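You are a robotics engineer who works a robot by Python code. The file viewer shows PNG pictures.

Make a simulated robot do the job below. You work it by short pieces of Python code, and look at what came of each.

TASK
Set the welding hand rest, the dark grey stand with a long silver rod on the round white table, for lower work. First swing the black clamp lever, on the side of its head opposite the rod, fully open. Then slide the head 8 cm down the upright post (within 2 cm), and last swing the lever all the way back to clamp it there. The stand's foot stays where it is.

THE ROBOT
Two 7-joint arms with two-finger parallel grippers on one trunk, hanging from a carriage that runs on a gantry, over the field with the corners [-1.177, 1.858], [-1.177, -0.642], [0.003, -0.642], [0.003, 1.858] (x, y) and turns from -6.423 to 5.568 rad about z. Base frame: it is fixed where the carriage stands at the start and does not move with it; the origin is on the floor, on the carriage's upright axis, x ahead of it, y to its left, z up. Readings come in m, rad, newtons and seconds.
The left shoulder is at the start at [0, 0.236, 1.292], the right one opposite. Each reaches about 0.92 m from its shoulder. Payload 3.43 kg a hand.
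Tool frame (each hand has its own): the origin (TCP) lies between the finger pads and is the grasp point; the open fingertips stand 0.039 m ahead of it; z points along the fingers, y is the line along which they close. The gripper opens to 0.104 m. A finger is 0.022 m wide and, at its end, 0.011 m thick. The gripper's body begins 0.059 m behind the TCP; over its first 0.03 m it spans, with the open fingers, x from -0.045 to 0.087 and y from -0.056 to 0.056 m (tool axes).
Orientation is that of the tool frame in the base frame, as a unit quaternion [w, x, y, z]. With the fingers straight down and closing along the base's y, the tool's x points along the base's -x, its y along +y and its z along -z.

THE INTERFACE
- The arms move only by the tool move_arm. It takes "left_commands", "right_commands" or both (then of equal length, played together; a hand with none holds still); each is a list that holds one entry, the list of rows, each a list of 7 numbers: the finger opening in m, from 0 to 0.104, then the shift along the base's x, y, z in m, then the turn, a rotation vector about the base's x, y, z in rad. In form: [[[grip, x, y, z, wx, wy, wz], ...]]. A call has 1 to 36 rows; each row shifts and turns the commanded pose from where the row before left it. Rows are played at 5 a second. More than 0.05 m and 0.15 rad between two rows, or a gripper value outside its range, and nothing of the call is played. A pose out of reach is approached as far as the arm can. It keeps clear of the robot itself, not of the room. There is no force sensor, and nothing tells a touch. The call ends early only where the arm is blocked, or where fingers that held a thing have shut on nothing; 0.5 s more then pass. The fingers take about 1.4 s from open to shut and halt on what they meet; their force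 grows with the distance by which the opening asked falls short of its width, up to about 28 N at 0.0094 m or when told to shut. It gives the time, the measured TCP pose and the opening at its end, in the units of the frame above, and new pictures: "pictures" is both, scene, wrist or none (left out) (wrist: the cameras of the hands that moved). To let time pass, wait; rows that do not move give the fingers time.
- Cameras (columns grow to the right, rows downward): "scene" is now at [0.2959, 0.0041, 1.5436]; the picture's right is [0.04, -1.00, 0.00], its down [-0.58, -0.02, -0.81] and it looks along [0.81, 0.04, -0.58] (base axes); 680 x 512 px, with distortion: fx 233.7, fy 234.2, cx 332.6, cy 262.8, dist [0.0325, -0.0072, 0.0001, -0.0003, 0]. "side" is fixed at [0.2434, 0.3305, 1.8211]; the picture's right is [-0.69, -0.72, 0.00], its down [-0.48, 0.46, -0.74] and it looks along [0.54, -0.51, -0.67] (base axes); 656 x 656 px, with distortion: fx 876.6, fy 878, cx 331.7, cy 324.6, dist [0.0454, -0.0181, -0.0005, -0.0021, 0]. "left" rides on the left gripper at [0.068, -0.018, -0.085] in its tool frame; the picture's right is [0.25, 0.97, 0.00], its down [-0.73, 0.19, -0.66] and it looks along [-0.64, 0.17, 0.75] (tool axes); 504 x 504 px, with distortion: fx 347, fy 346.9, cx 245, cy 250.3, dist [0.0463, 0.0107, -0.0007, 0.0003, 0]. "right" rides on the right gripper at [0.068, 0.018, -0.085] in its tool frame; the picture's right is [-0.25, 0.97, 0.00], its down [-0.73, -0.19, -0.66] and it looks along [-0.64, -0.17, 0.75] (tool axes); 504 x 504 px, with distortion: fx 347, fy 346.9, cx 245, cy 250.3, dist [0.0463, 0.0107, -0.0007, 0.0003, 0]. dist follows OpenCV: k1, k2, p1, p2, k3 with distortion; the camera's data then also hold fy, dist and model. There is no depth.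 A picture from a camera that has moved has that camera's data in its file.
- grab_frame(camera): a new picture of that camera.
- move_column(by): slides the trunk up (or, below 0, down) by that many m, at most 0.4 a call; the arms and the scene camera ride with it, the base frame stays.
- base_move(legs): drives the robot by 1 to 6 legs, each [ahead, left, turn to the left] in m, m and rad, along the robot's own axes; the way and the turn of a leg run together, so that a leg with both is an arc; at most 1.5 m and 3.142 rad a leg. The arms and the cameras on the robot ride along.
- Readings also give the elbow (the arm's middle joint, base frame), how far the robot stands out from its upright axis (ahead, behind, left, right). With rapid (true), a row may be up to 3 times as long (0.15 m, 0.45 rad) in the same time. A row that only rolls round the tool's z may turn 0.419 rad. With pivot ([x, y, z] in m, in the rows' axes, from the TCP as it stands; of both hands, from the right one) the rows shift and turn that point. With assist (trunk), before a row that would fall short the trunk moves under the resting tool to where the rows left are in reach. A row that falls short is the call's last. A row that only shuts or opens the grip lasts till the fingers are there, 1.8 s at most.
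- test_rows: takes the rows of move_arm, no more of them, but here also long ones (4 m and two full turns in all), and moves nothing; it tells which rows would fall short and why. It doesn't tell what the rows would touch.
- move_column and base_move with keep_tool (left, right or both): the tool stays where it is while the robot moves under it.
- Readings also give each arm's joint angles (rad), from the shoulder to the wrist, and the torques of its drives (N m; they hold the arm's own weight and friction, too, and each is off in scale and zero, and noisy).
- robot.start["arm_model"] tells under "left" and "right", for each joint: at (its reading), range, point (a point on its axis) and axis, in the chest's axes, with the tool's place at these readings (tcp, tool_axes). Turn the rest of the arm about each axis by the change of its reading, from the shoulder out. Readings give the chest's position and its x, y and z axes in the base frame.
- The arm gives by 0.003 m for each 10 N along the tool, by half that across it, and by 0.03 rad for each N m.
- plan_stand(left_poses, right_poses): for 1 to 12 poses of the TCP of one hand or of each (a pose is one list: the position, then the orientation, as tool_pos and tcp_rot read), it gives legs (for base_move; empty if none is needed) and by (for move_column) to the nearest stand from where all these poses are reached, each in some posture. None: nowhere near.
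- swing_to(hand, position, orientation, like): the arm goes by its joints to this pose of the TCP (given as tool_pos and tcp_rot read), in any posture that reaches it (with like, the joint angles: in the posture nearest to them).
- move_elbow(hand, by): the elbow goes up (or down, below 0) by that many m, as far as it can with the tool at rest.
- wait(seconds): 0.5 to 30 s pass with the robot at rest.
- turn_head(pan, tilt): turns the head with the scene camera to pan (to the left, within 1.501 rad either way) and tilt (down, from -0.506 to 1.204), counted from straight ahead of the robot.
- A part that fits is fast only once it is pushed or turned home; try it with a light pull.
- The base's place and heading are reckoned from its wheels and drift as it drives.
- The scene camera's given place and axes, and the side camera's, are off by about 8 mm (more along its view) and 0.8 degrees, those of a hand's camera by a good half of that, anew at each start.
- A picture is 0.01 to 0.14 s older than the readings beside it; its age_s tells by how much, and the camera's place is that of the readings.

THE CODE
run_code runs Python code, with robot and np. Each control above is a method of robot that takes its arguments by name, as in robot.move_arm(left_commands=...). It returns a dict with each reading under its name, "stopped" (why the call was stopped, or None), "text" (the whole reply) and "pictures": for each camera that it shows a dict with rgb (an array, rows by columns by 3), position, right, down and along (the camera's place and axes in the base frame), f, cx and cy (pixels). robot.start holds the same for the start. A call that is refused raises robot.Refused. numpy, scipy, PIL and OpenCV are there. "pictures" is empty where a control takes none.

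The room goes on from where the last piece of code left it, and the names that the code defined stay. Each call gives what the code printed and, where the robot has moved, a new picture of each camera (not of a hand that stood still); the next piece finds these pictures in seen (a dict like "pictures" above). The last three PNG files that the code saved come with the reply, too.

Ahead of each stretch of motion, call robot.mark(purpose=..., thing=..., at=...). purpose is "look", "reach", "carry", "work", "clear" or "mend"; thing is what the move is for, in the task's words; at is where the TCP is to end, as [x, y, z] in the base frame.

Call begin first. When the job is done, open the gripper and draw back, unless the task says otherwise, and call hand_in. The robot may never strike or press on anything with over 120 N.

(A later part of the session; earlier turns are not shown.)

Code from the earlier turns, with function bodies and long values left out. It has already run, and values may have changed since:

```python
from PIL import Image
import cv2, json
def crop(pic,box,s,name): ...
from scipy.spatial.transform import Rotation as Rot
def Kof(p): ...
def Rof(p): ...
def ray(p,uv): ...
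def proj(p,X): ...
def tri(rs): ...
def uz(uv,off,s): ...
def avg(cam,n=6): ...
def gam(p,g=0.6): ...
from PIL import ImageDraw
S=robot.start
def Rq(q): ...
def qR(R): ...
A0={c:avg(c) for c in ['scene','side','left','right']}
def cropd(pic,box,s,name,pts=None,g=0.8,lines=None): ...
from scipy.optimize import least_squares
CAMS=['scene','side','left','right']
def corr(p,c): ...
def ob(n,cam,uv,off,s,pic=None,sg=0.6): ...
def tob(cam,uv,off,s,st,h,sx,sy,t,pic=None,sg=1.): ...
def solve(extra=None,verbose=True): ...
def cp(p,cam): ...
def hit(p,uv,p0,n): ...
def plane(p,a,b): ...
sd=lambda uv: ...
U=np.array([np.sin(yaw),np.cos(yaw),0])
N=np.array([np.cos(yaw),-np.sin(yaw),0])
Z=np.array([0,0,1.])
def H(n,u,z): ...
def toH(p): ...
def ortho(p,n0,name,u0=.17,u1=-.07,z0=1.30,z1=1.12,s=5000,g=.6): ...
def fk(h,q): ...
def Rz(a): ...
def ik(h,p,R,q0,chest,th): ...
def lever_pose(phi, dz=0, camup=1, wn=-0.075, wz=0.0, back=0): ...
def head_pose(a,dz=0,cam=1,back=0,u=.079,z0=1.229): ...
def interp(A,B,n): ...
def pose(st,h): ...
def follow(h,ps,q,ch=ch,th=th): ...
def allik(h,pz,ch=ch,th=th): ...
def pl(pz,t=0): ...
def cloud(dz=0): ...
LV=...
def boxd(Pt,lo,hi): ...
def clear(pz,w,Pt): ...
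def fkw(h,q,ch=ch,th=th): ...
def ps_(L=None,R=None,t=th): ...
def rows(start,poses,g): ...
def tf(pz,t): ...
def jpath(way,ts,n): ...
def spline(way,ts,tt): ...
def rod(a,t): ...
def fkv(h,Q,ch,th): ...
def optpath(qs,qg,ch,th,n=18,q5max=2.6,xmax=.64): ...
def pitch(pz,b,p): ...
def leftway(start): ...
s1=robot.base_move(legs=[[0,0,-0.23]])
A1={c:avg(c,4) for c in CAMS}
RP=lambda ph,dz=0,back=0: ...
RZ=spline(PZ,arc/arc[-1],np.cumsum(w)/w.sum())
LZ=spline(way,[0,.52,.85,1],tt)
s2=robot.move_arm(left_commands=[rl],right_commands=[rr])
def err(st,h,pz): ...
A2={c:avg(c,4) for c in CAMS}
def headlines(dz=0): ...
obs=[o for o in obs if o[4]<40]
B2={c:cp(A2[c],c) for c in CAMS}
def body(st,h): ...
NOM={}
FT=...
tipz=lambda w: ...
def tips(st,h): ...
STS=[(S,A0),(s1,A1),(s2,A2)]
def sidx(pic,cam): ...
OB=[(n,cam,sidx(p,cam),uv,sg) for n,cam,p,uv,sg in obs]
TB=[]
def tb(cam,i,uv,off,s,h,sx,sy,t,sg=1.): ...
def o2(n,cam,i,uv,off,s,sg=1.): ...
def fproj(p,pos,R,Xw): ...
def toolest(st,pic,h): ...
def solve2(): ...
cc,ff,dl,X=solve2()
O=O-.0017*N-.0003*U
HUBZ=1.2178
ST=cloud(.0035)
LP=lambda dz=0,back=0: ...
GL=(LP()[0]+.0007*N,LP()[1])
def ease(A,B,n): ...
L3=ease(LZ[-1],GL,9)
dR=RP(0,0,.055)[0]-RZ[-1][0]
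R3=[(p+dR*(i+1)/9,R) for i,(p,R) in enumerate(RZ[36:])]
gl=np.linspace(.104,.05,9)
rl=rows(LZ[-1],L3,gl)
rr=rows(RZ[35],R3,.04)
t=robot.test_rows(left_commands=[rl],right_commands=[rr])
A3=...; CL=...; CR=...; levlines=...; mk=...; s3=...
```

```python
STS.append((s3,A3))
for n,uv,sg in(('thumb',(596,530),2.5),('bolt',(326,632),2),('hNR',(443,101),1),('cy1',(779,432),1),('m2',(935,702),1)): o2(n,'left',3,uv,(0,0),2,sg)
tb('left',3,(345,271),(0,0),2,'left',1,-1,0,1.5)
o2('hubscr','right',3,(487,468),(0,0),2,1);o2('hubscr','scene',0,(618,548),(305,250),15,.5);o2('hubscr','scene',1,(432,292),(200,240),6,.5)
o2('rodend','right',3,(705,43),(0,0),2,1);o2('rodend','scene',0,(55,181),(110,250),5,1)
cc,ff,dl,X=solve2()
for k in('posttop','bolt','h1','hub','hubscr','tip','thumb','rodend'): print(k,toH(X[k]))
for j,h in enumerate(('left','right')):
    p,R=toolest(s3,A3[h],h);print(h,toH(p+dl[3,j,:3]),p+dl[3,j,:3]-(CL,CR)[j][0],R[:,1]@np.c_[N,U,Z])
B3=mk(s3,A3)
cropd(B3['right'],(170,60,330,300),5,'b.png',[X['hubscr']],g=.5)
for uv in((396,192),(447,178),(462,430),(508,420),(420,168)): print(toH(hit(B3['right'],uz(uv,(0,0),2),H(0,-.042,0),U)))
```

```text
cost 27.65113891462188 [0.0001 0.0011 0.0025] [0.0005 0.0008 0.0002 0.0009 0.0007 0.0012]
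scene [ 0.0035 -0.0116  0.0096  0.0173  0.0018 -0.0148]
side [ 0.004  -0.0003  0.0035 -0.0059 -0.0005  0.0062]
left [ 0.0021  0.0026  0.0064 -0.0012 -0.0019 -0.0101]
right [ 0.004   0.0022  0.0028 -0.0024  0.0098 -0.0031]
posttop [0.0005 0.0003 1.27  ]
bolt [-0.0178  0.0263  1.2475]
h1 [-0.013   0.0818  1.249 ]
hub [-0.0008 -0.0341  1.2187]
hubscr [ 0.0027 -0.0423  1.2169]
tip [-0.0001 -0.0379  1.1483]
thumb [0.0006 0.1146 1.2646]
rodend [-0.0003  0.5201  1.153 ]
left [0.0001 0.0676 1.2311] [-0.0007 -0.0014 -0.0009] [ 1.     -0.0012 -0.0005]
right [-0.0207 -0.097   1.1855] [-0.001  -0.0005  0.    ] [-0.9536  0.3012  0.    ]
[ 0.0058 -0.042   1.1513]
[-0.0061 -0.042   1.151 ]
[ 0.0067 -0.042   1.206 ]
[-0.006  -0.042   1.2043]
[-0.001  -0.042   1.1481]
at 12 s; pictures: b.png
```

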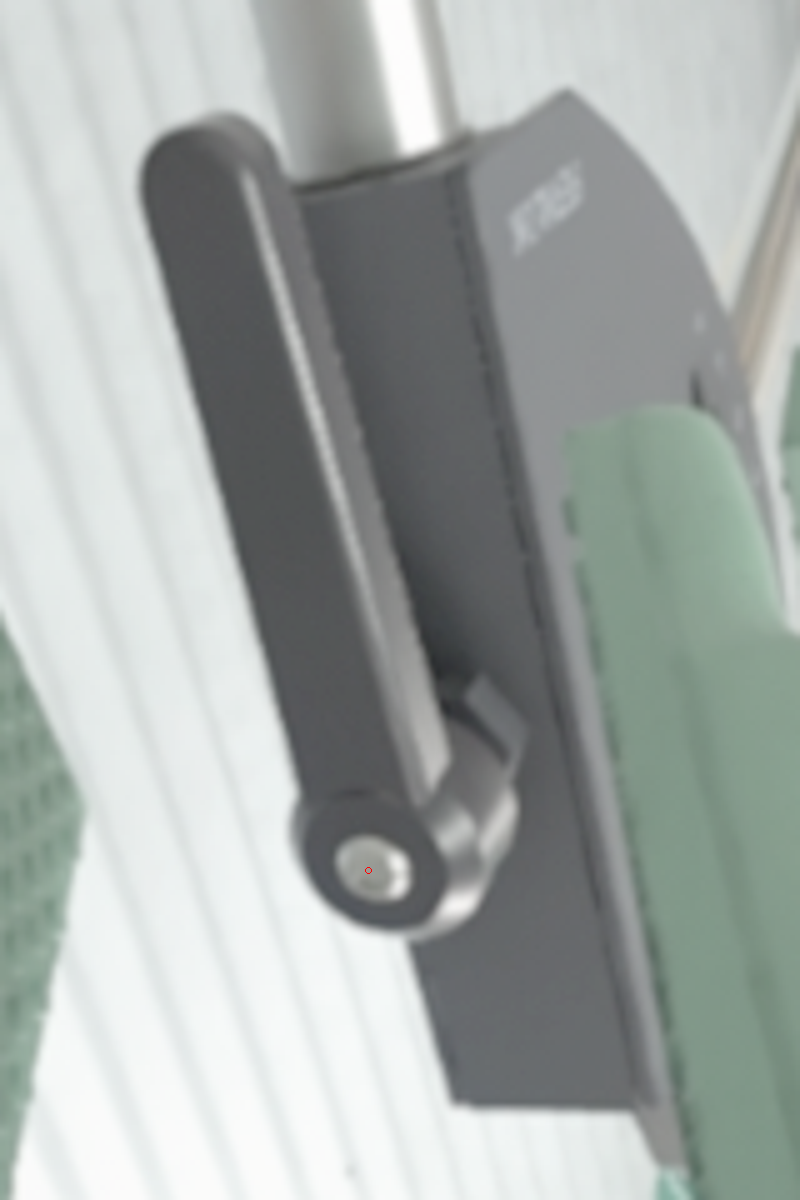

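```python
O=O+.0005*N;HUBZ=1.2172;CZ=.0105
OFFR=np.array([.001,.0003,0])
def RC(ph,dz=0,back=0):
    p,R=RP(ph,dz,back);return p+OFFR,R
R4=ease(CR,RC(0),8)+[RC(0)]*2
gr=[.036,.03,.025,.022,.022,.022,.022,.022,.0122,.0122]
gl=[.044,.038,.033,.029,.024,.018,0,0,0,0]
L4=[(CL[0]+.0003*N,CL[1])]*10
print([clear(p,g,ST)[0].round(4) for p,g in zip(R4,gr)],[clear(p,g,LV+[-.0012,0,.0035])[0].round(4) for p,g in zip(R4,gr)])
def go(L=None,R=None,gl=0,gr=.0122,show=True):
    global CL,CR
    kw={}
    if L is not None: kw['left_commands']=[rows(CL,L,gl)]
    if R is not None: kw['right_commands']=[rows(CR,R,gr)]
    t=robot.test_rows(**kw)
    assert t['text']=='every row is in reach',t['text']
    s=robot.move_arm(**kw)
    if L is not None: CL=L[-1]
    if R is not None: CR=R[-1]
    if s['stopped']: print(s['text'])
    if show:
        print('t',s['time'],'stopped',s['stopped'])
        for h,c in(('left',CL),('right',CR)):
            e=err(s,h,c);print(' ',h,'w',s[h+'_gripper_width'],'err',e[0],e[1].round(3),'tq',s[h+'_joint torques'])
    return s
robot.mark(purpose='reach',thing='black clamp lever',at=[float(v) for v in RC(0)[0]])
s4=go(L4,R4,gl,gr)
def look(s,ph,dz=0):
    A={c:avg(c,3) for c in CAMS};B=mk(s,A)
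    cropd(B['right'],(0,0,504,400),2,'a.png',lines=levlines(ph,dz),g=.6)
    cropd(B['side'],(170,330,370,610),4,'b.png',[X[k] for k in('posttop','hNR','hFR')]+[X['bolt']+dz*Z],lines=levlines(ph,dz),g=.7)
    return A,B
A4,B4=look(s4,0)
```

```text
[np.float64(0.0394), np.float64(0.0345), np.float64(0.0262), np.float64(0.0155), np.float64(0.0049), np.float64(0.0), np.float64(0.0001), np.float64(0.0), np.float64(0.0), np.float64(0.0)] [np.float64(0.0196), np.float64(0.0141), np.float64(0.0064), np.float64(0.0038), np.float64(0.0038), np.float64(0.0034), np.float64(0.0033), np.float64(0.0032), np.float64(0.0), np.float64(0.0)]
t 14.7 stopped None
  left w 0.0289 err [-0.0008 -0.0008  0.0002] [ 0.002 -0.001 -0.009] tq [0.11, 40.42, 19.09, 3.76, 0.3, 0.76, -0.17]
  right w 0.0153 err [-0.0019  0.0013  0.0004] [-0.003 -0.003  0.003] tq [0.4, 25.5, 18.41, 10.2, 1.37, 1.02, 0.02]
at 15 s; pictures: scene, right, left, side, a.png, b.png
```

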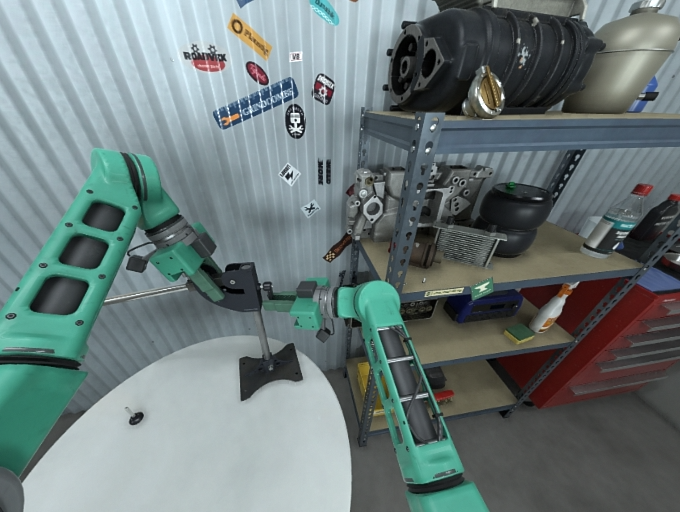

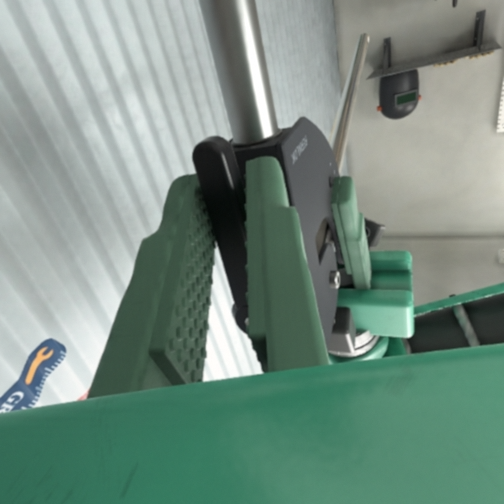

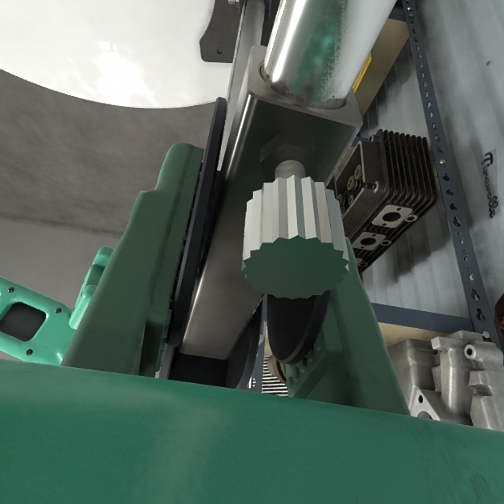

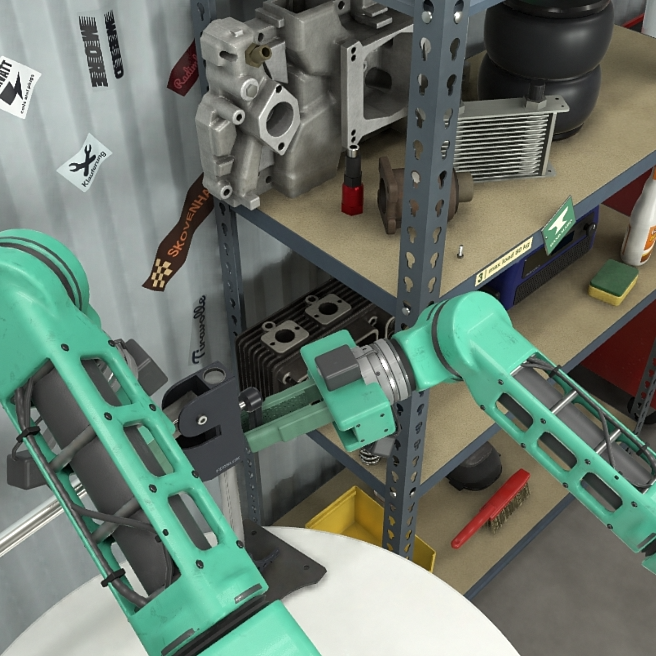

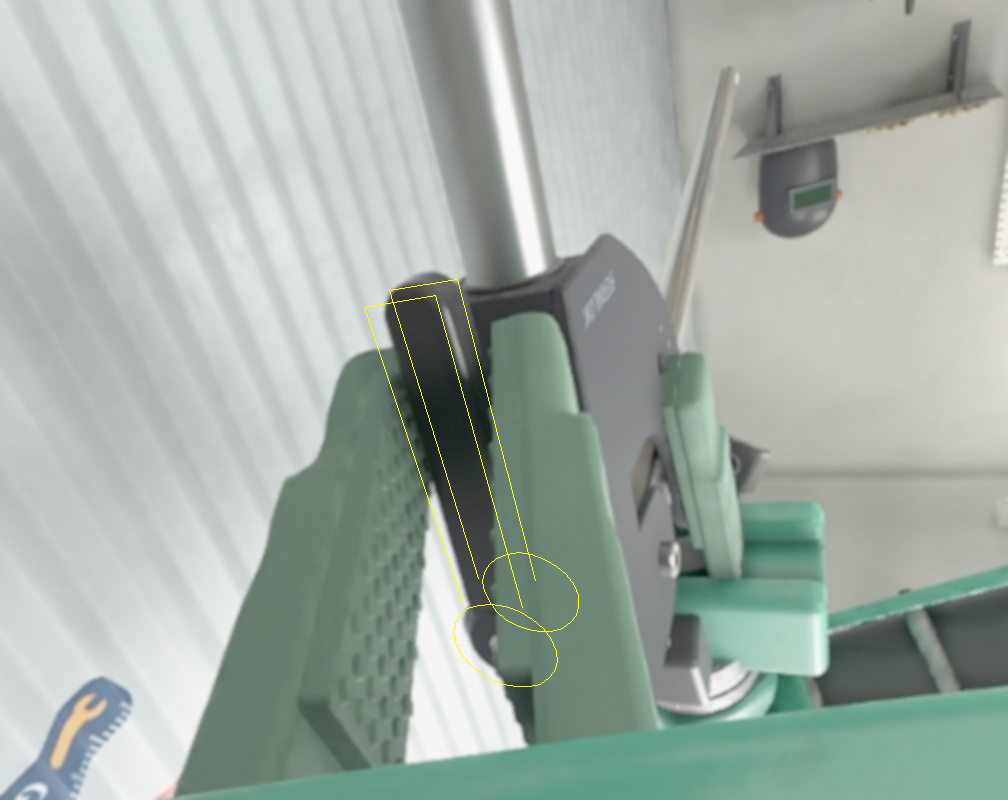

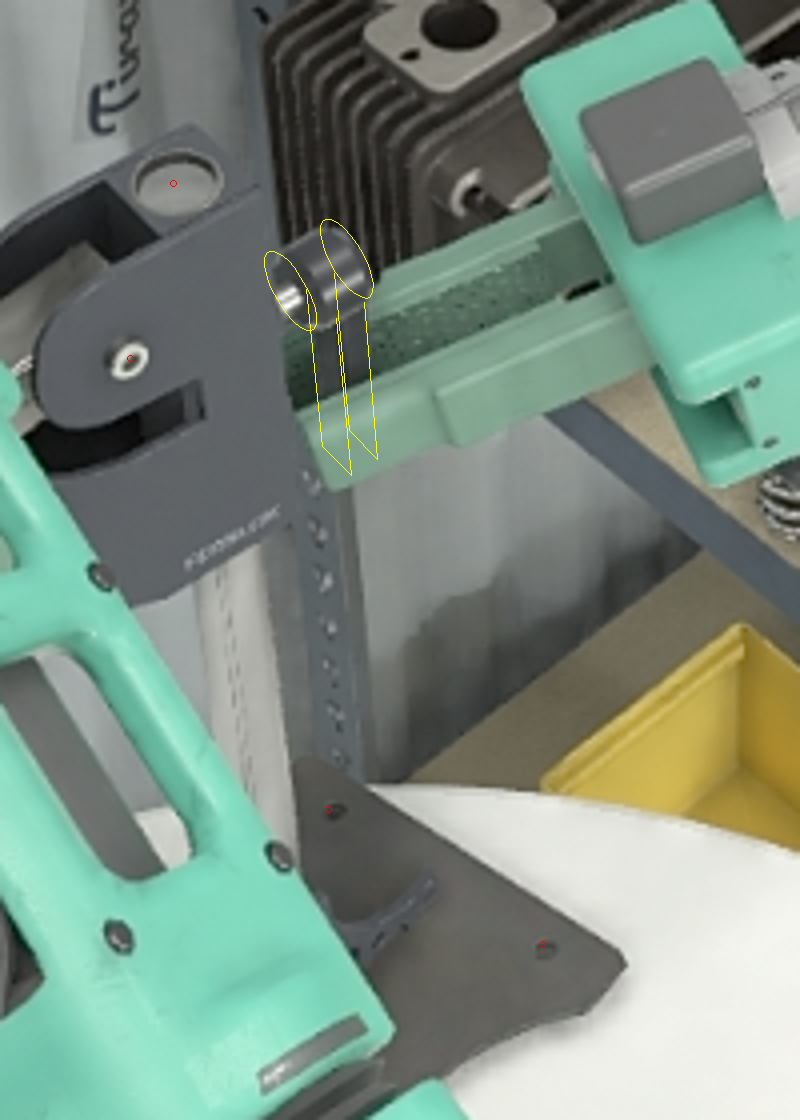

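```python
def clear(pz,w,Pt):
    Q=(Pt-pz[0])@pz[1];tz=tipz(w)
    f=min(boxd(Q,[-.011,w/2,-.059],[.011,w/2+.012,tz]),boxd(Q,[-.011,-w/2-.012,-.059],[.011,-w/2,tz]))
    b=boxd(Q,[-.045,-.056,-.12],[.087,.056,-.059]); wr=boxd(Q,[0,0,-.23],[0,0,-.17])-.065
    return np.array([f,b,wr])
print([clear(RC(a),.016,ST)[0].round(4) for a in(-30,-15,0,15,30,45)])
robot.mark(purpose='work',thing='black clamp lever (swing it open)',at=[float(v) for v in RC(90)[0]])
s5=go(R=[RC(a) for a in(2,4,6)])
A5,B5=look(s5,6)
```

```text
[np.float64(0.0119), np.float64(0.0084), np.float64(0.0057), np.float64(0.0054), np.float64(0.0066), np.float64(0.007)]
t 15.6 stopped None
  left w 0.0289 err [-0.0006 -0.0007  0.0002] [ 0.002 -0.001  0.007] tq [-0.06, 36.76, 20.21, 5.74, 1.53, 0.46, -0.13]
  right w 0.0165 err [-0.0026 -0.0002  0.0019] [0.006 0.013 0.005] tq [2.26, 24.75, 17.6, 10.84, 0.57, 1.67, -0.33]
at 16 s; pictures: scene, right, side, a.png, b.png
```

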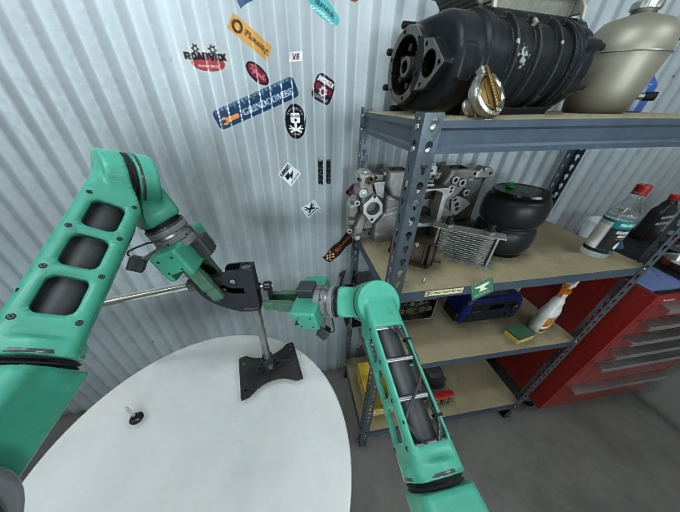

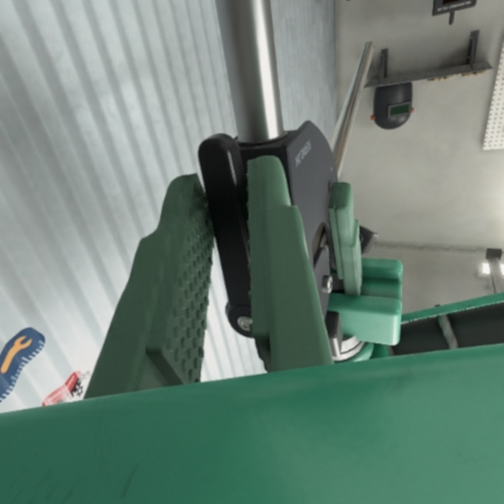

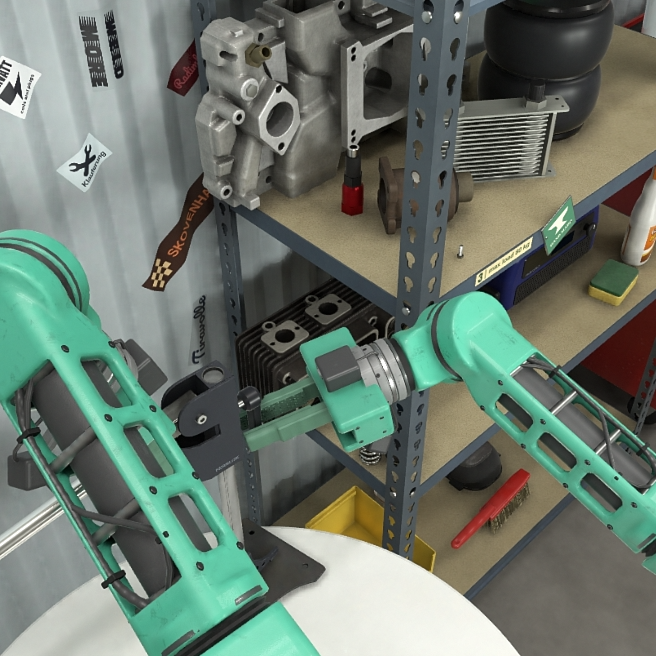

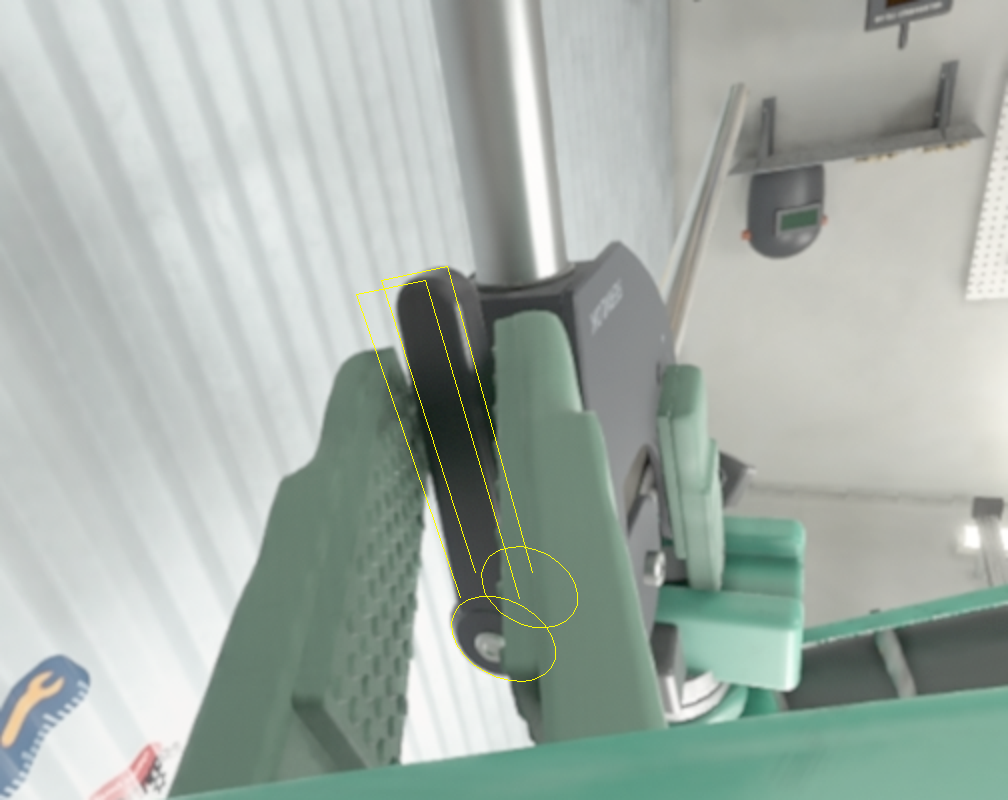

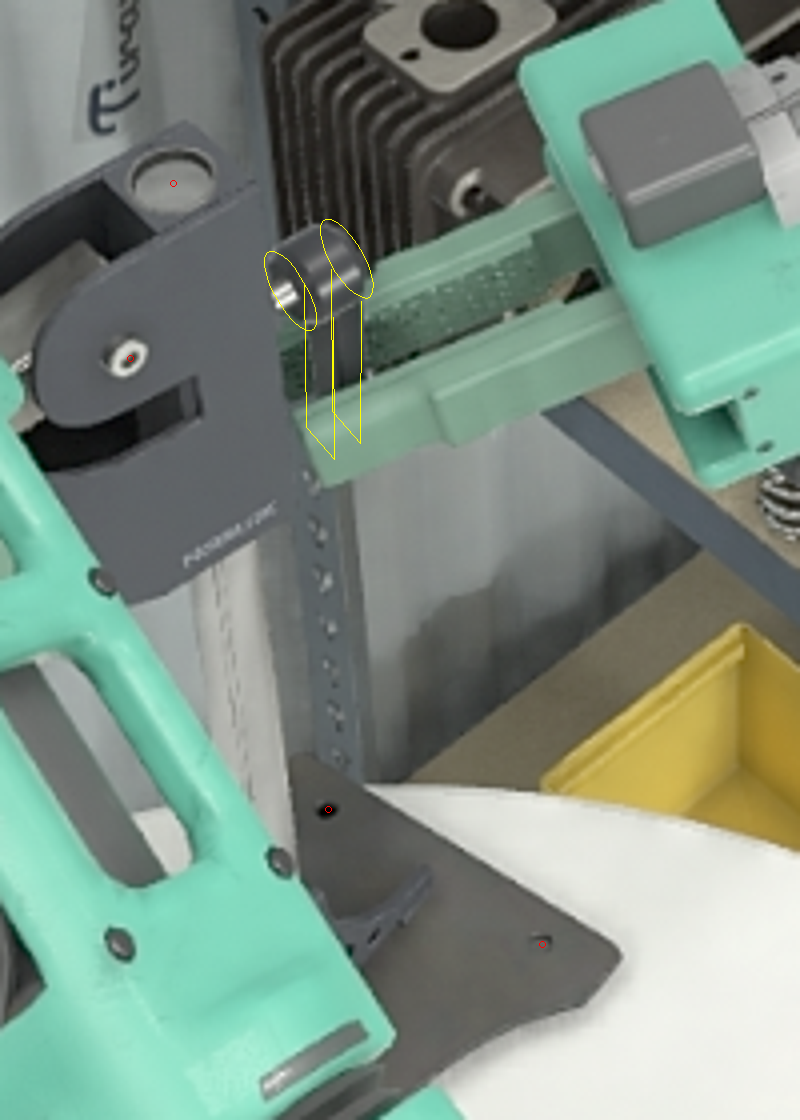

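```python
def remap(p,Pt,shape,g=.5):
    Xc=(Pt-p['position'])@Rof(p);x=Xc[:,0]/Xc[:,2];y=Xc[:,1]/Xc[:,2];k1,k2,p1,p2,_=p['dist'];r2=x*x+y*y;f=1+k1*r2+k2*r2*r2
    mx=(x*f+2*p1*x*y+p2*(r2+2*x*x))*p['f']+p['cx'];my=(y*f+p1*(r2+2*y*y)+2*p2*x*y)*p['fy']+p['cy']
    return cv2.remap(gam(p,g),mx.reshape(shape).astype('f'),my.reshape(shape).astype('f'),cv2.INTER_CUBIC)
def levview(p,ph,dz=0,u=-.0415,s=8000,hw=.022):
    ph=np.radians(ph);e=-Z*np.cos(ph)+N*np.sin(ph);t=N*np.cos(ph)+Z*np.sin(ph)
    tt,rr=np.meshgrid(np.arange(-hw,hw,1/s),np.arange(-.02,.085,1/s))
    im=Image.fromarray(remap(p,H(0,u,HUBZ+dz)+tt.reshape(-1,1)*t+rr.reshape(-1,1)*e,tt.shape));d=ImageDraw.Draw(im)
    for a in(-.006,0,.006):
        for r in np.arange(0,.075,.01):
            x=(a+hw)*s;y=(r+.02)*s;d.line([x-3,y,x+3,y],fill='yellow');d.line([x,y-3,x,y+3],fill='yellow')
    return np.array(im)
Image.fromarray(np.hstack([levview(B['right'],0) for B in(B3,B4,B5)])).save('a.png')
def track(a,b,uv,r=12):
    x,y=int(round(uv[0])),int(round(uv[1]));ga=cv2.cvtColor(a['rgb'],cv2.COLOR_RGB2GRAY);gb=cv2.cvtColor(b['rgb'],cv2.COLOR_RGB2GRAY)
    q,_,_=cv2.calcOpticalFlowPyrLK(ga,gb,np.array([[[x,y]]],'f'),None,winSize=(r,r),maxLevel=1);return q[0,0]-[x,y]
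for k in('bolt','posttop','hNR','hFR'):
    uv=proj(B3['side'],X[k])[0];print(k,[track(A3['side'],A['side'],uv).round(2) for A in(A0,A4,A5)])
```

```text
bolt [array([-0.05,  0.04]), array([-0.15,  0.37]), array([-0.55, -0.22])]
posttop [array([ 0.04, -0.05]), array([0.39, 0.33]), array([-0.48, -0.27])]
hNR [array([-0. , -0.2]), array([-0.1 ,  2.29]), array([-0.74,  0.07])]
hFR [array([-0.  ,  0.02]), array([1.81, 0.67]), array([-0.74, -1.01])]
at 16 s; pictures: a.png
```

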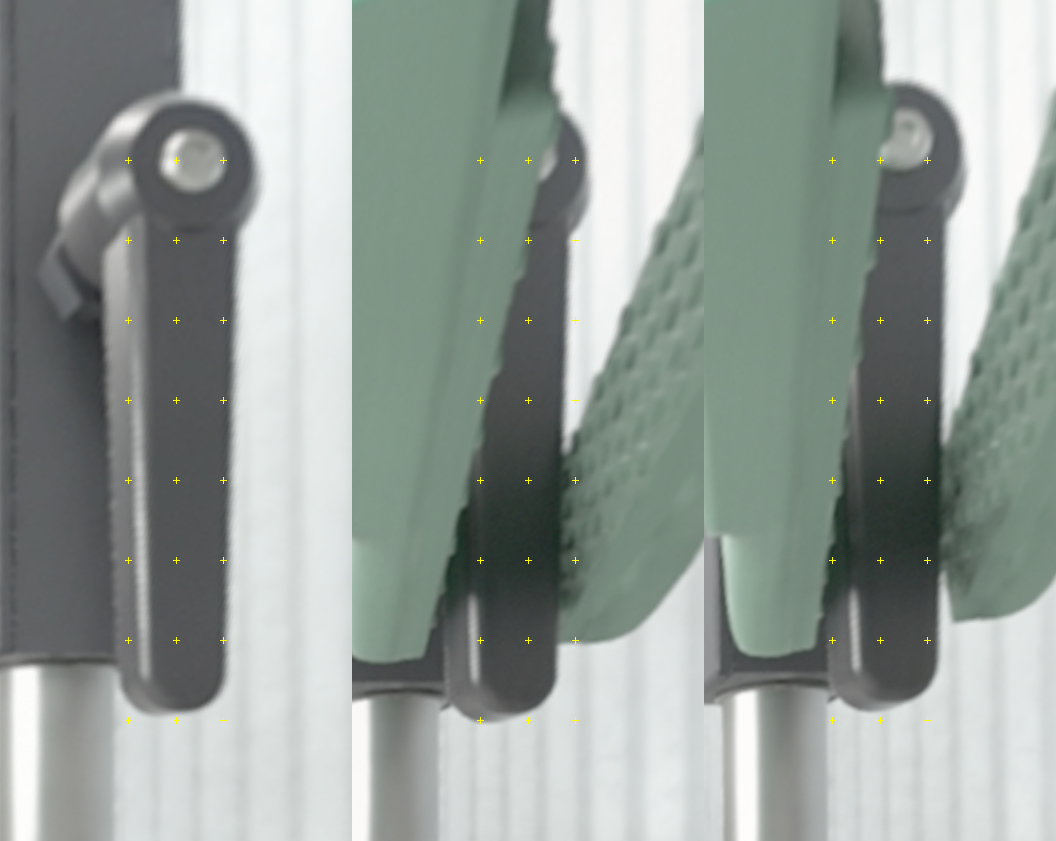

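```python
robot.mark(purpose='work',thing='black clamp lever (swing it open)',at=[float(v) for v in RC(-90)[0]])
s6=go(R=[RC(a) for a in(3,-1,-4,-7)])
A6,B6=look(s6,-7)
Image.fromarray(np.hstack([levview(B3['right'],0),levview(B6['right'],0),levview(B6['right'],-7)])).save('c.png')
def standmove(A):
    print({k:track(A3['side'],A['side'],proj(B3['side'],X[k])[0]).round(1).tolist() for k in('bolt','posttop','hNR','hFR')})
standmove(A6)
```

```text
t 16.9 stopped None
  left w 0.0289 err [-0.0005 -0.0015  0.0002] [ 0.003 -0.002 -0.026] tq [1.42, 35.86, 21.61, 7.86, 0.95, -0.18, 0.57]
  right w 0.0168 err [ 0.0016 -0.0002  0.0016] [-0.005 -0.011  0.002] tq [0.12, 23.64, 17.22, 10.08, 1.7, 0.11, 0.29]
{'bolt': [1.2, 1.1], 'posttop': [2.3, 1.2], 'hNR': [2.7, 2.9], 'hFR': [5.0, 2.2]}
at 17 s; pictures: scene, right, side, a.png, b.png, c.png
```

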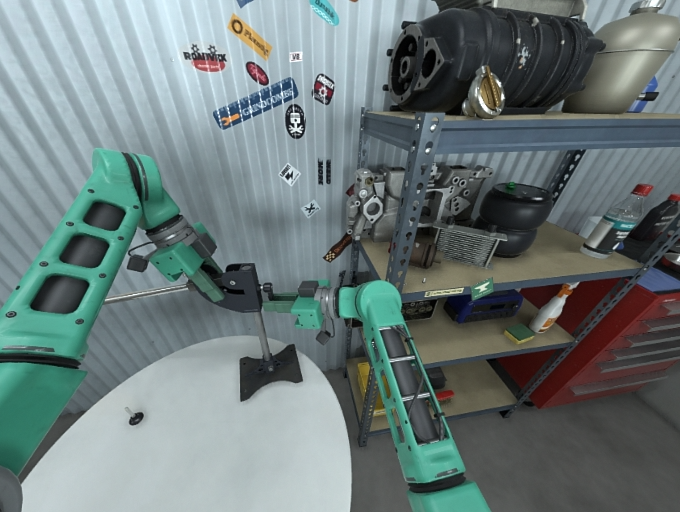

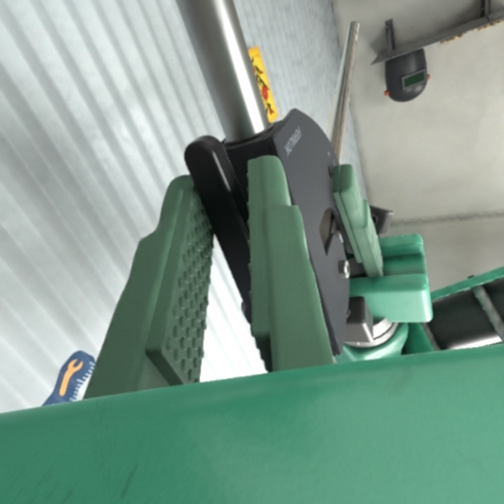

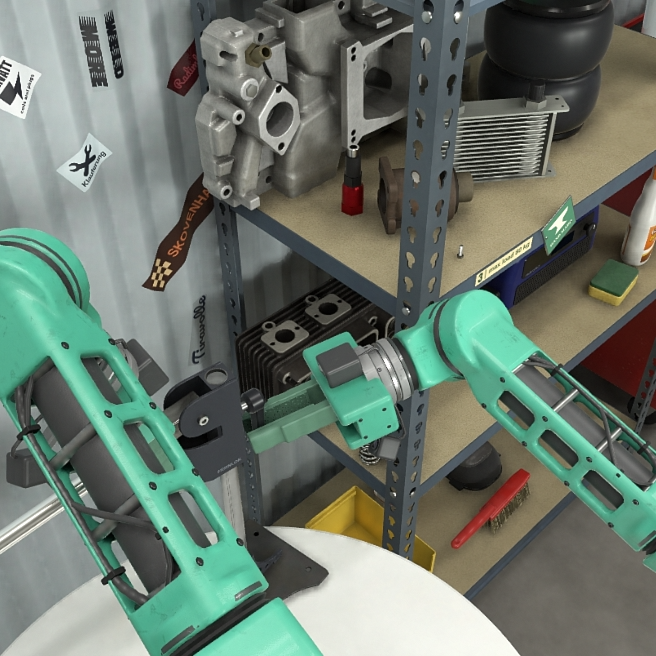

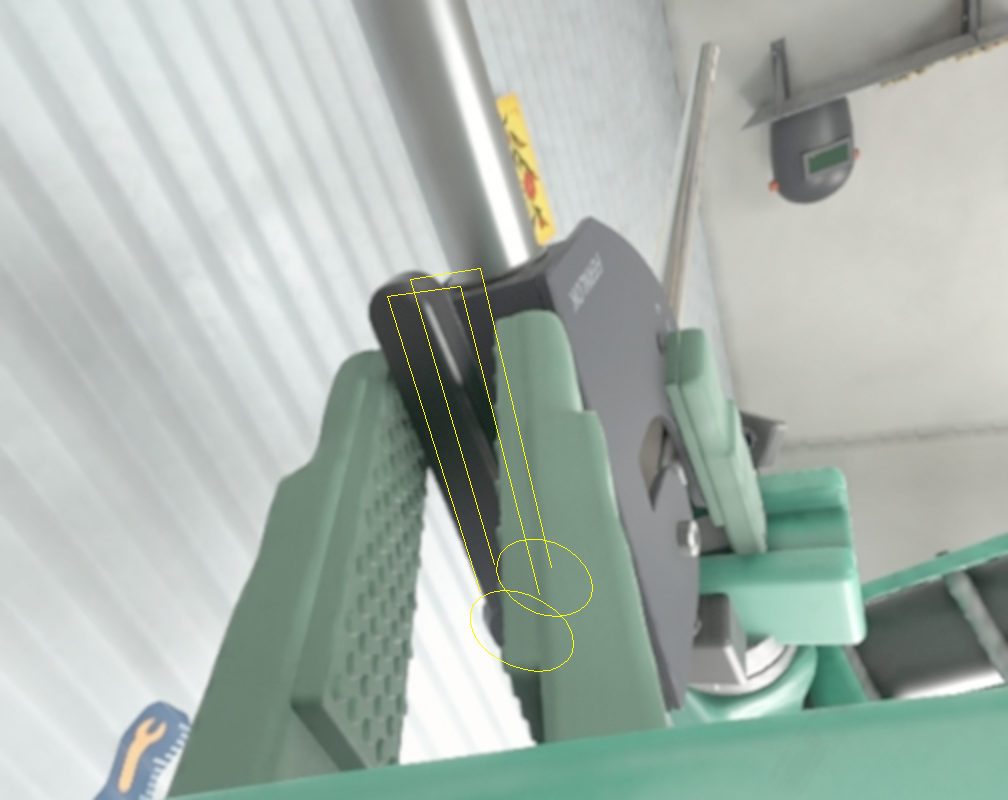

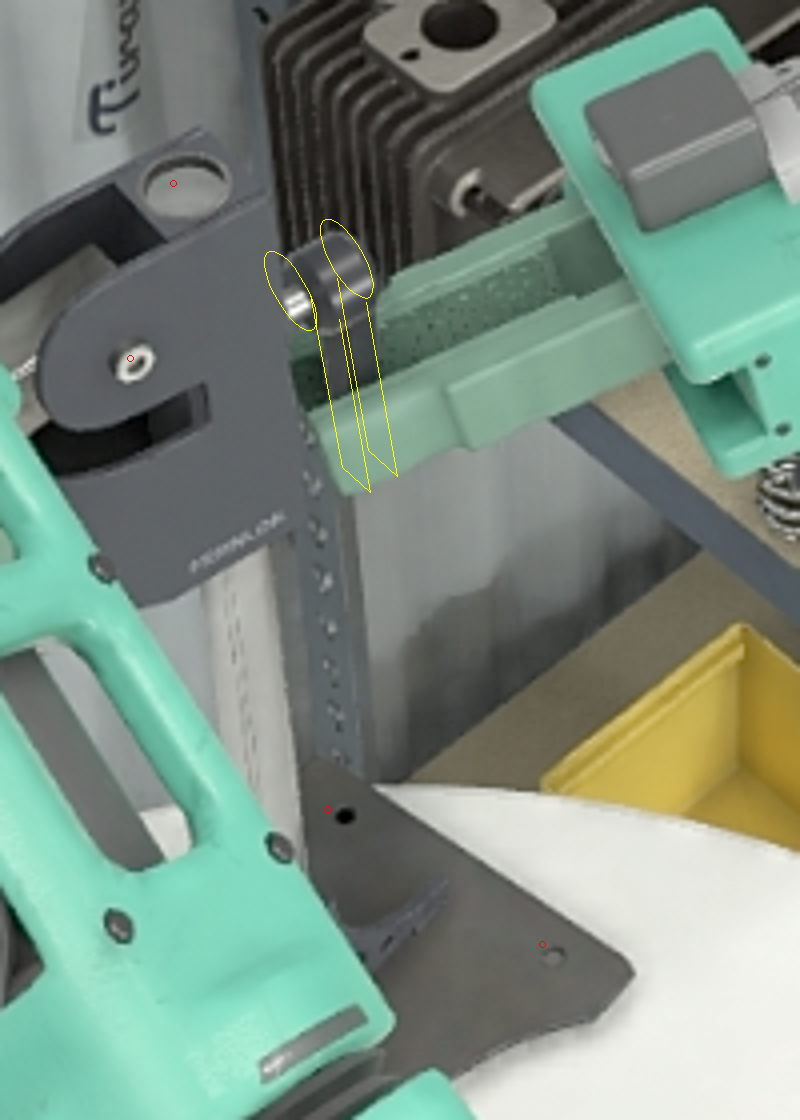

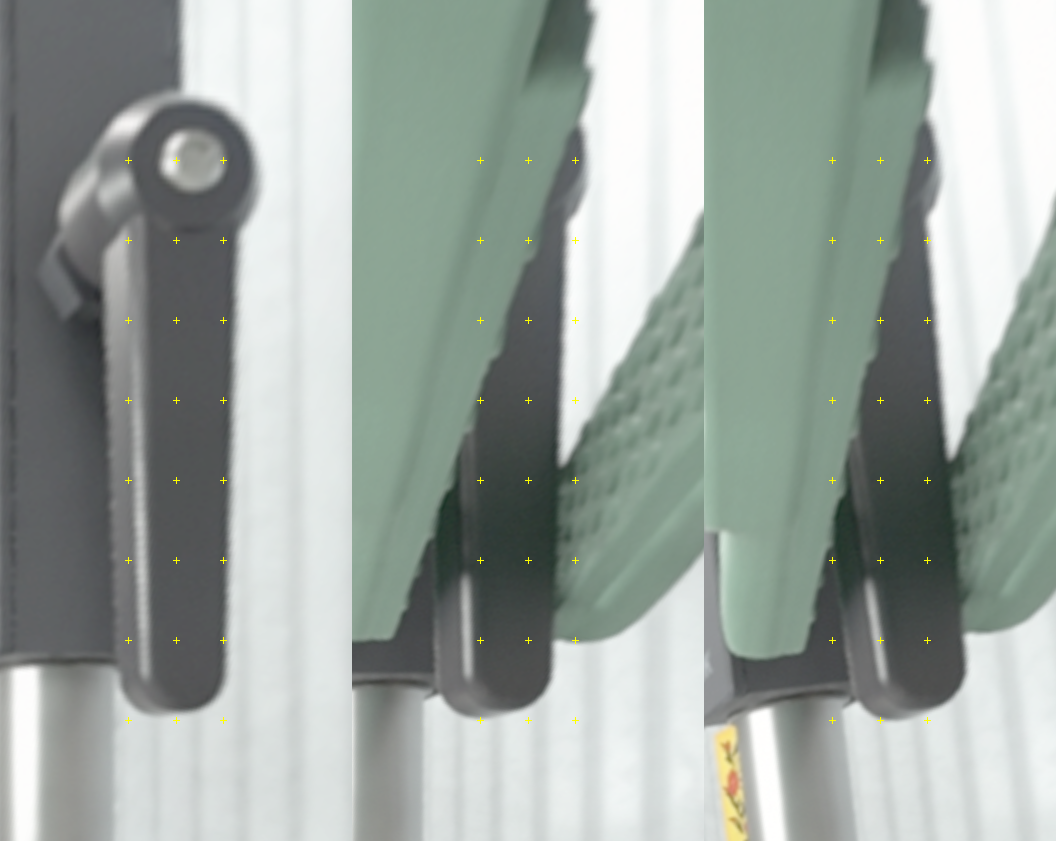

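```python
from scipy.ndimage import gaussian_filter
def edge_angle(p,ph,u,r0,r1,t0,t1,dz=0,sign=1,s=10000):
    ph=np.radians(ph);e=-Z*np.cos(ph)+N*np.sin(ph);t=N*np.cos(ph)+Z*np.sin(ph)
    ts=np.arange(t0,t1,1/s);rs=np.arange(r0,r1,.0005);tt,rr=np.meshgrid(ts,rs)
    im=remap(p,H(0,u,HUBZ+dz)+tt.reshape(-1,1)*t+rr.reshape(-1,1)*e,tt.shape,g=1).astype(float).mean(2)
    G=sign*gaussian_filter(im,(1,3),order=(0,1));out=[]
    for r,g in zip(rs,G):
        i=g.argmax();a,b=max(i-6,0),i+7;w=np.maximum(g[a:b]-.3*g[i],0);out.append((r,(w*ts[a:b]).sum()/w.sum(),g[i]))
    out=np.array(out);k=out[:,2]>.75*np.percentile(out[:,2],85)
    for _ in range(3):
        c=np.polyfit(out[k,0],out[k,1],1);res=out[:,1]-np.polyval(c,out[:,0]);k&=np.abs(res)<max(2.5*res[k].std(),5e-5)
    return round(np.degrees(ph+np.arctan(c[0])),2),round(c[1],4),int(k.sum()),round(out[k,0].min(),3),round(out[k,0].max(),3),round(res[k].std()*1000,3)
for nm,B in(('3',B3),('4',B4),('5',B5),('6',B6)):
    print(nm,'lever',*edge_angle(B['right'],0,-.0415,.012,.062,-.002,.012),'post',*edge_angle(B['right'],0,0,.075,.11,.002,.02))
```

```text
code30:9: RuntimeWarning: invalid value encountered in scalar divide
  i=g.argmax();a,b=max(i-6,0),i+7;w=np.maximum(g[a:b]-.3*g[i],0);out.append((r,(w*ts[a:b]).sum()/w.sum(),g[i]))
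3 lever -1.68 0.0081 100 0.012 0.062 0.03 post 0.1 0.0105 49 0.075 0.099 0.069
4 lever -1.69 0.0055 44 0.012 0.062 0.017 post 0.07 0.0085 59 0.075 0.105 0.041
5 lever -1.1 0.0084 57 0.012 0.062 0.031 post 0.41 0.0113 54 0.075 0.102 0.024
6 lever -1.94 0.0052 52 0.012 0.062 0.017 post -0.34 0.0091 63 0.075 0.106 0.028
at 17 s; pictures: none, as the robot has not moved
```

```python
robot.mark(purpose='work',thing='black clamp lever (swing it open)',at=[float(v) for v in RC(90)[0]])
s7=go(R=[RC(a) for a in(-4,-1,1,3,5,7,9,10)],gr=[.0122,0,0,0,0,0,0,0])
A7,B7=look(s7,10)
Image.fromarray(np.hstack([levview(B3['right'],0),levview(B7['right'],0),levview(B7['right'],10)])).save('c.png')
standmove(A7)
print('lever',*edge_angle(B7['right'],5,-.0415,.012,.062,-.002,.014),'post',*edge_angle(B7['right'],0,0,.075,.11,.002,.02))
```

```text
t 18.9 stopped None
  left w 0.0289 err [ 0.001  -0.0013 -0.0012] [ 0.001 -0.001  0.015] tq [1.17, 37.5, 20.15, 5.76, 0.98, 0.27, -0.4]
  right w 0.017 err [-0.0042 -0.0004 -0.0005] [0.011 0.025 0.002] tq [2.44, 26.13, 18.24, 11.18, 0.22, 1.68, -0.91]
{'bolt': [0.1, -1.1], 'posttop': [-0.3, -1.1], 'hNR': [-1.2, 0.0], 'hFR': [0.2, 0.8]}
lever 0.54 0.0102 56 0.012 0.062 0.025 post -0.14 0.0129 36 0.075 0.105 0.059
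at 19 s; pictures: scene, right, side, a.png, b.png, c.png
```

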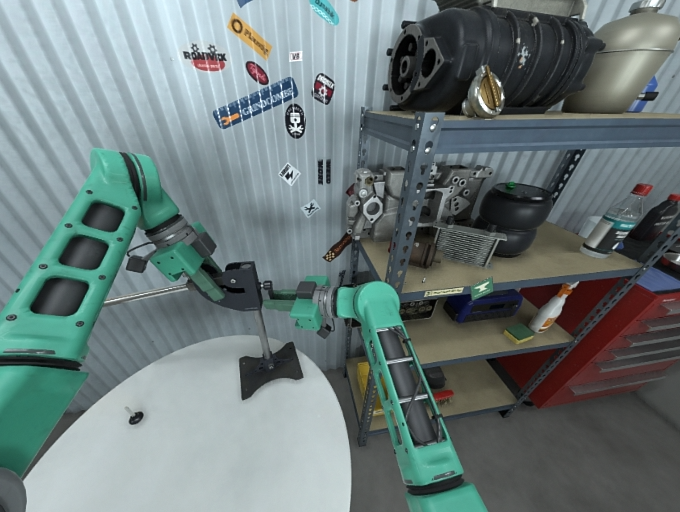

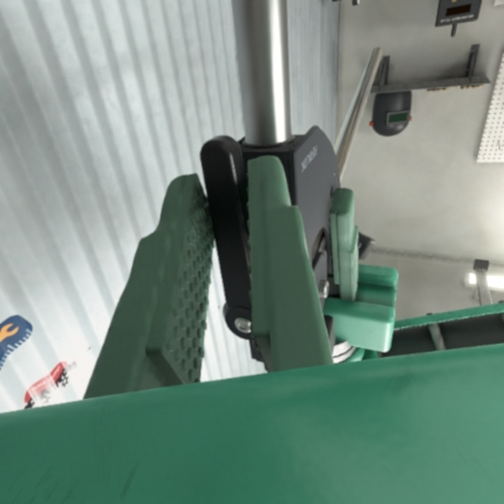

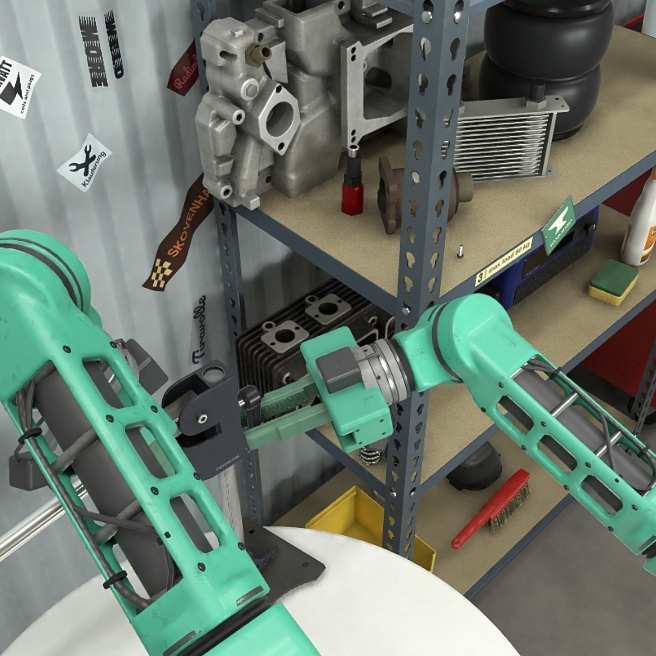

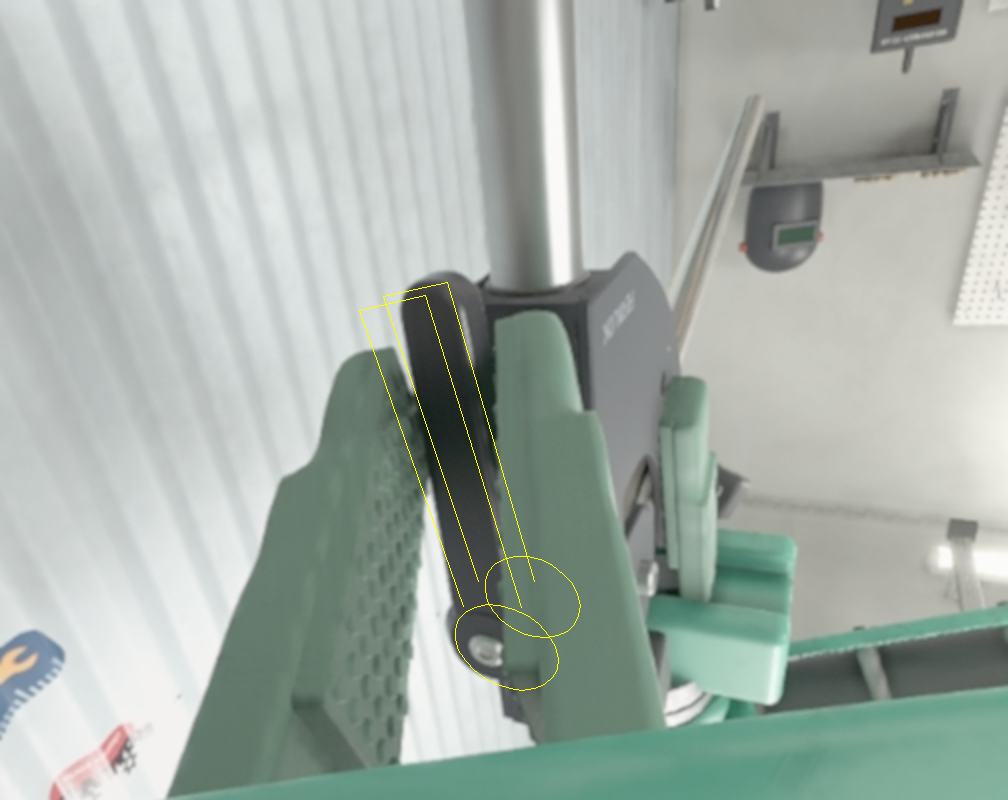

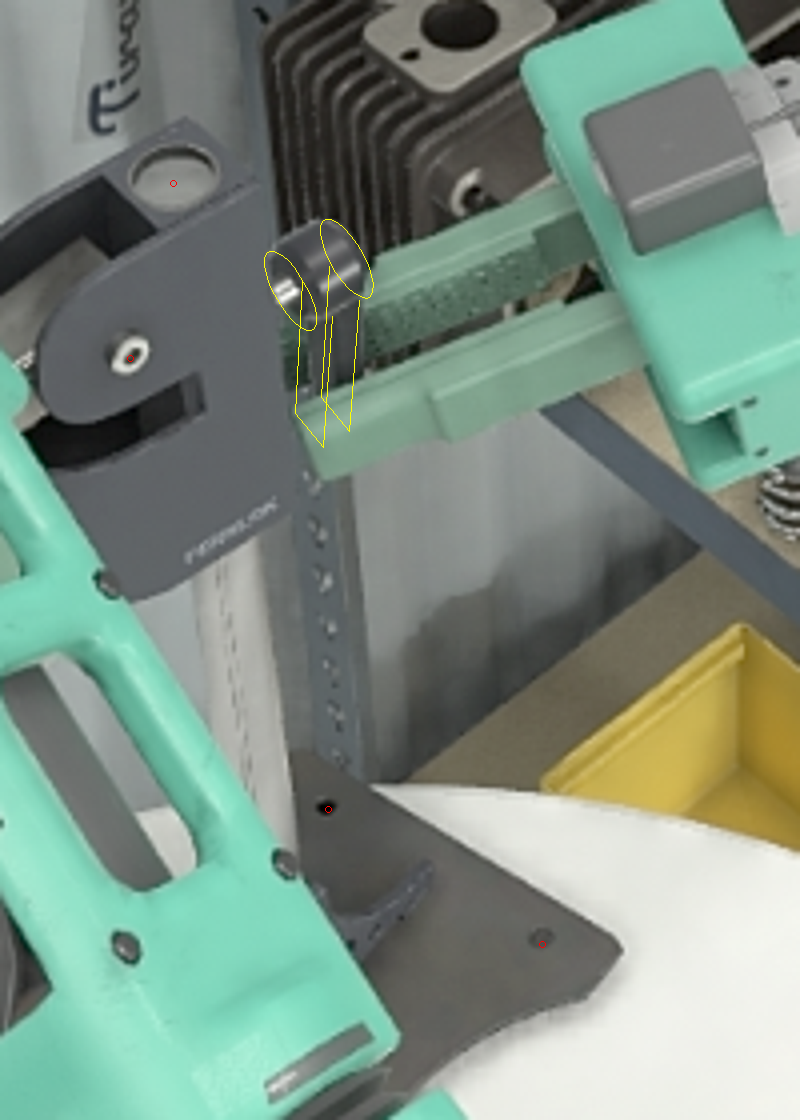

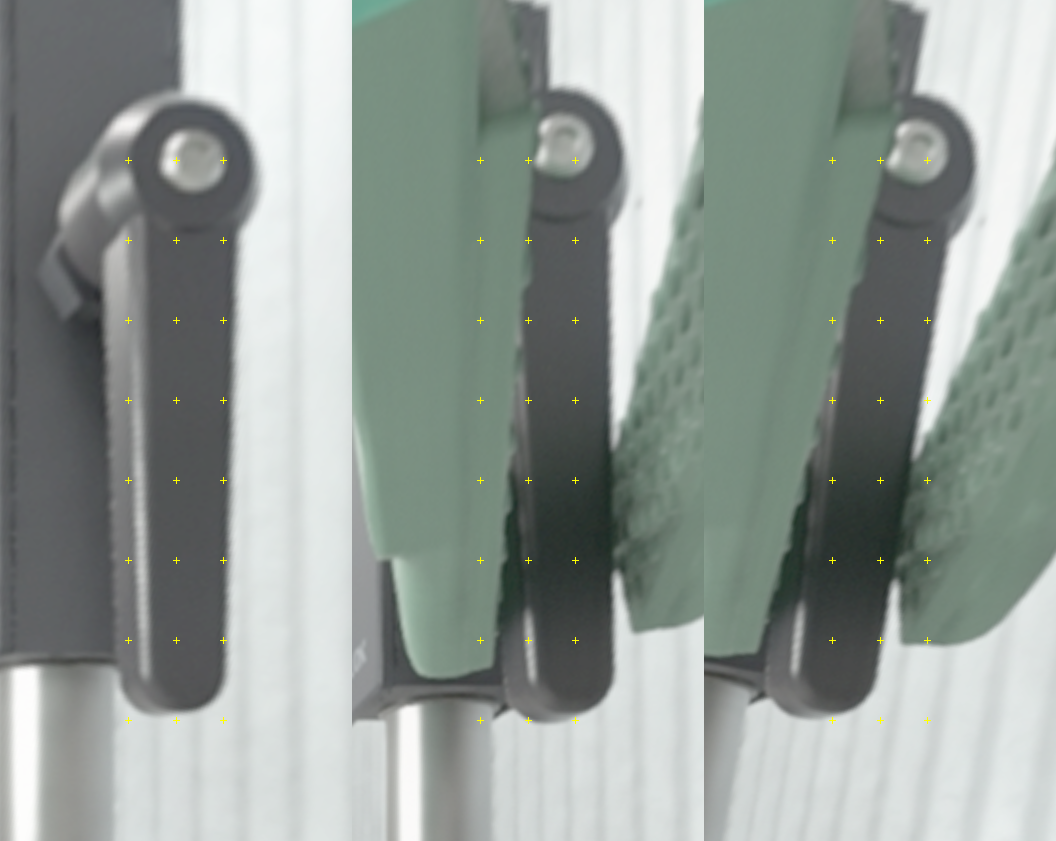

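```python
s8=go(R=[RC(a) for a in(12,14,16)],gr=0)
A8,B8=look(s8,10)
standmove(A8)
print('lever',*edge_angle(B8['right'],7,-.0415,.012,.062,-.002,.016),'post',*edge_angle(B8['right'],0,0,.075,.11,.002,.02))
```

```text
t 19.8 stopped None
  left w 0.0289 err [ 0.0013 -0.0013 -0.0012] [ 0.005 -0.001  0.022] tq [0.68, 38.1, 20.47, 5.53, 0.71, 0.3, -0.52]
  right w 0.0178 err [-0.0046  0.0001  0.0007] [0.019 0.024 0.005] tq [3.79, 26.26, 18.96, 10.91, 0.05, 1.72, -0.84]
{'bolt': [-0.3, -1.5], 'posttop': [-1.3, -1.6], 'hNR': [-1.2, -2.8], 'hFR': [-0.8, -0.5]}
lever 5.17 0.0106 62 0.012 0.062 0.033 post -15.76 0.0397 25 0.076 0.097 1.002
at 20 s; pictures: scene, right, side, a.png, b.png
```

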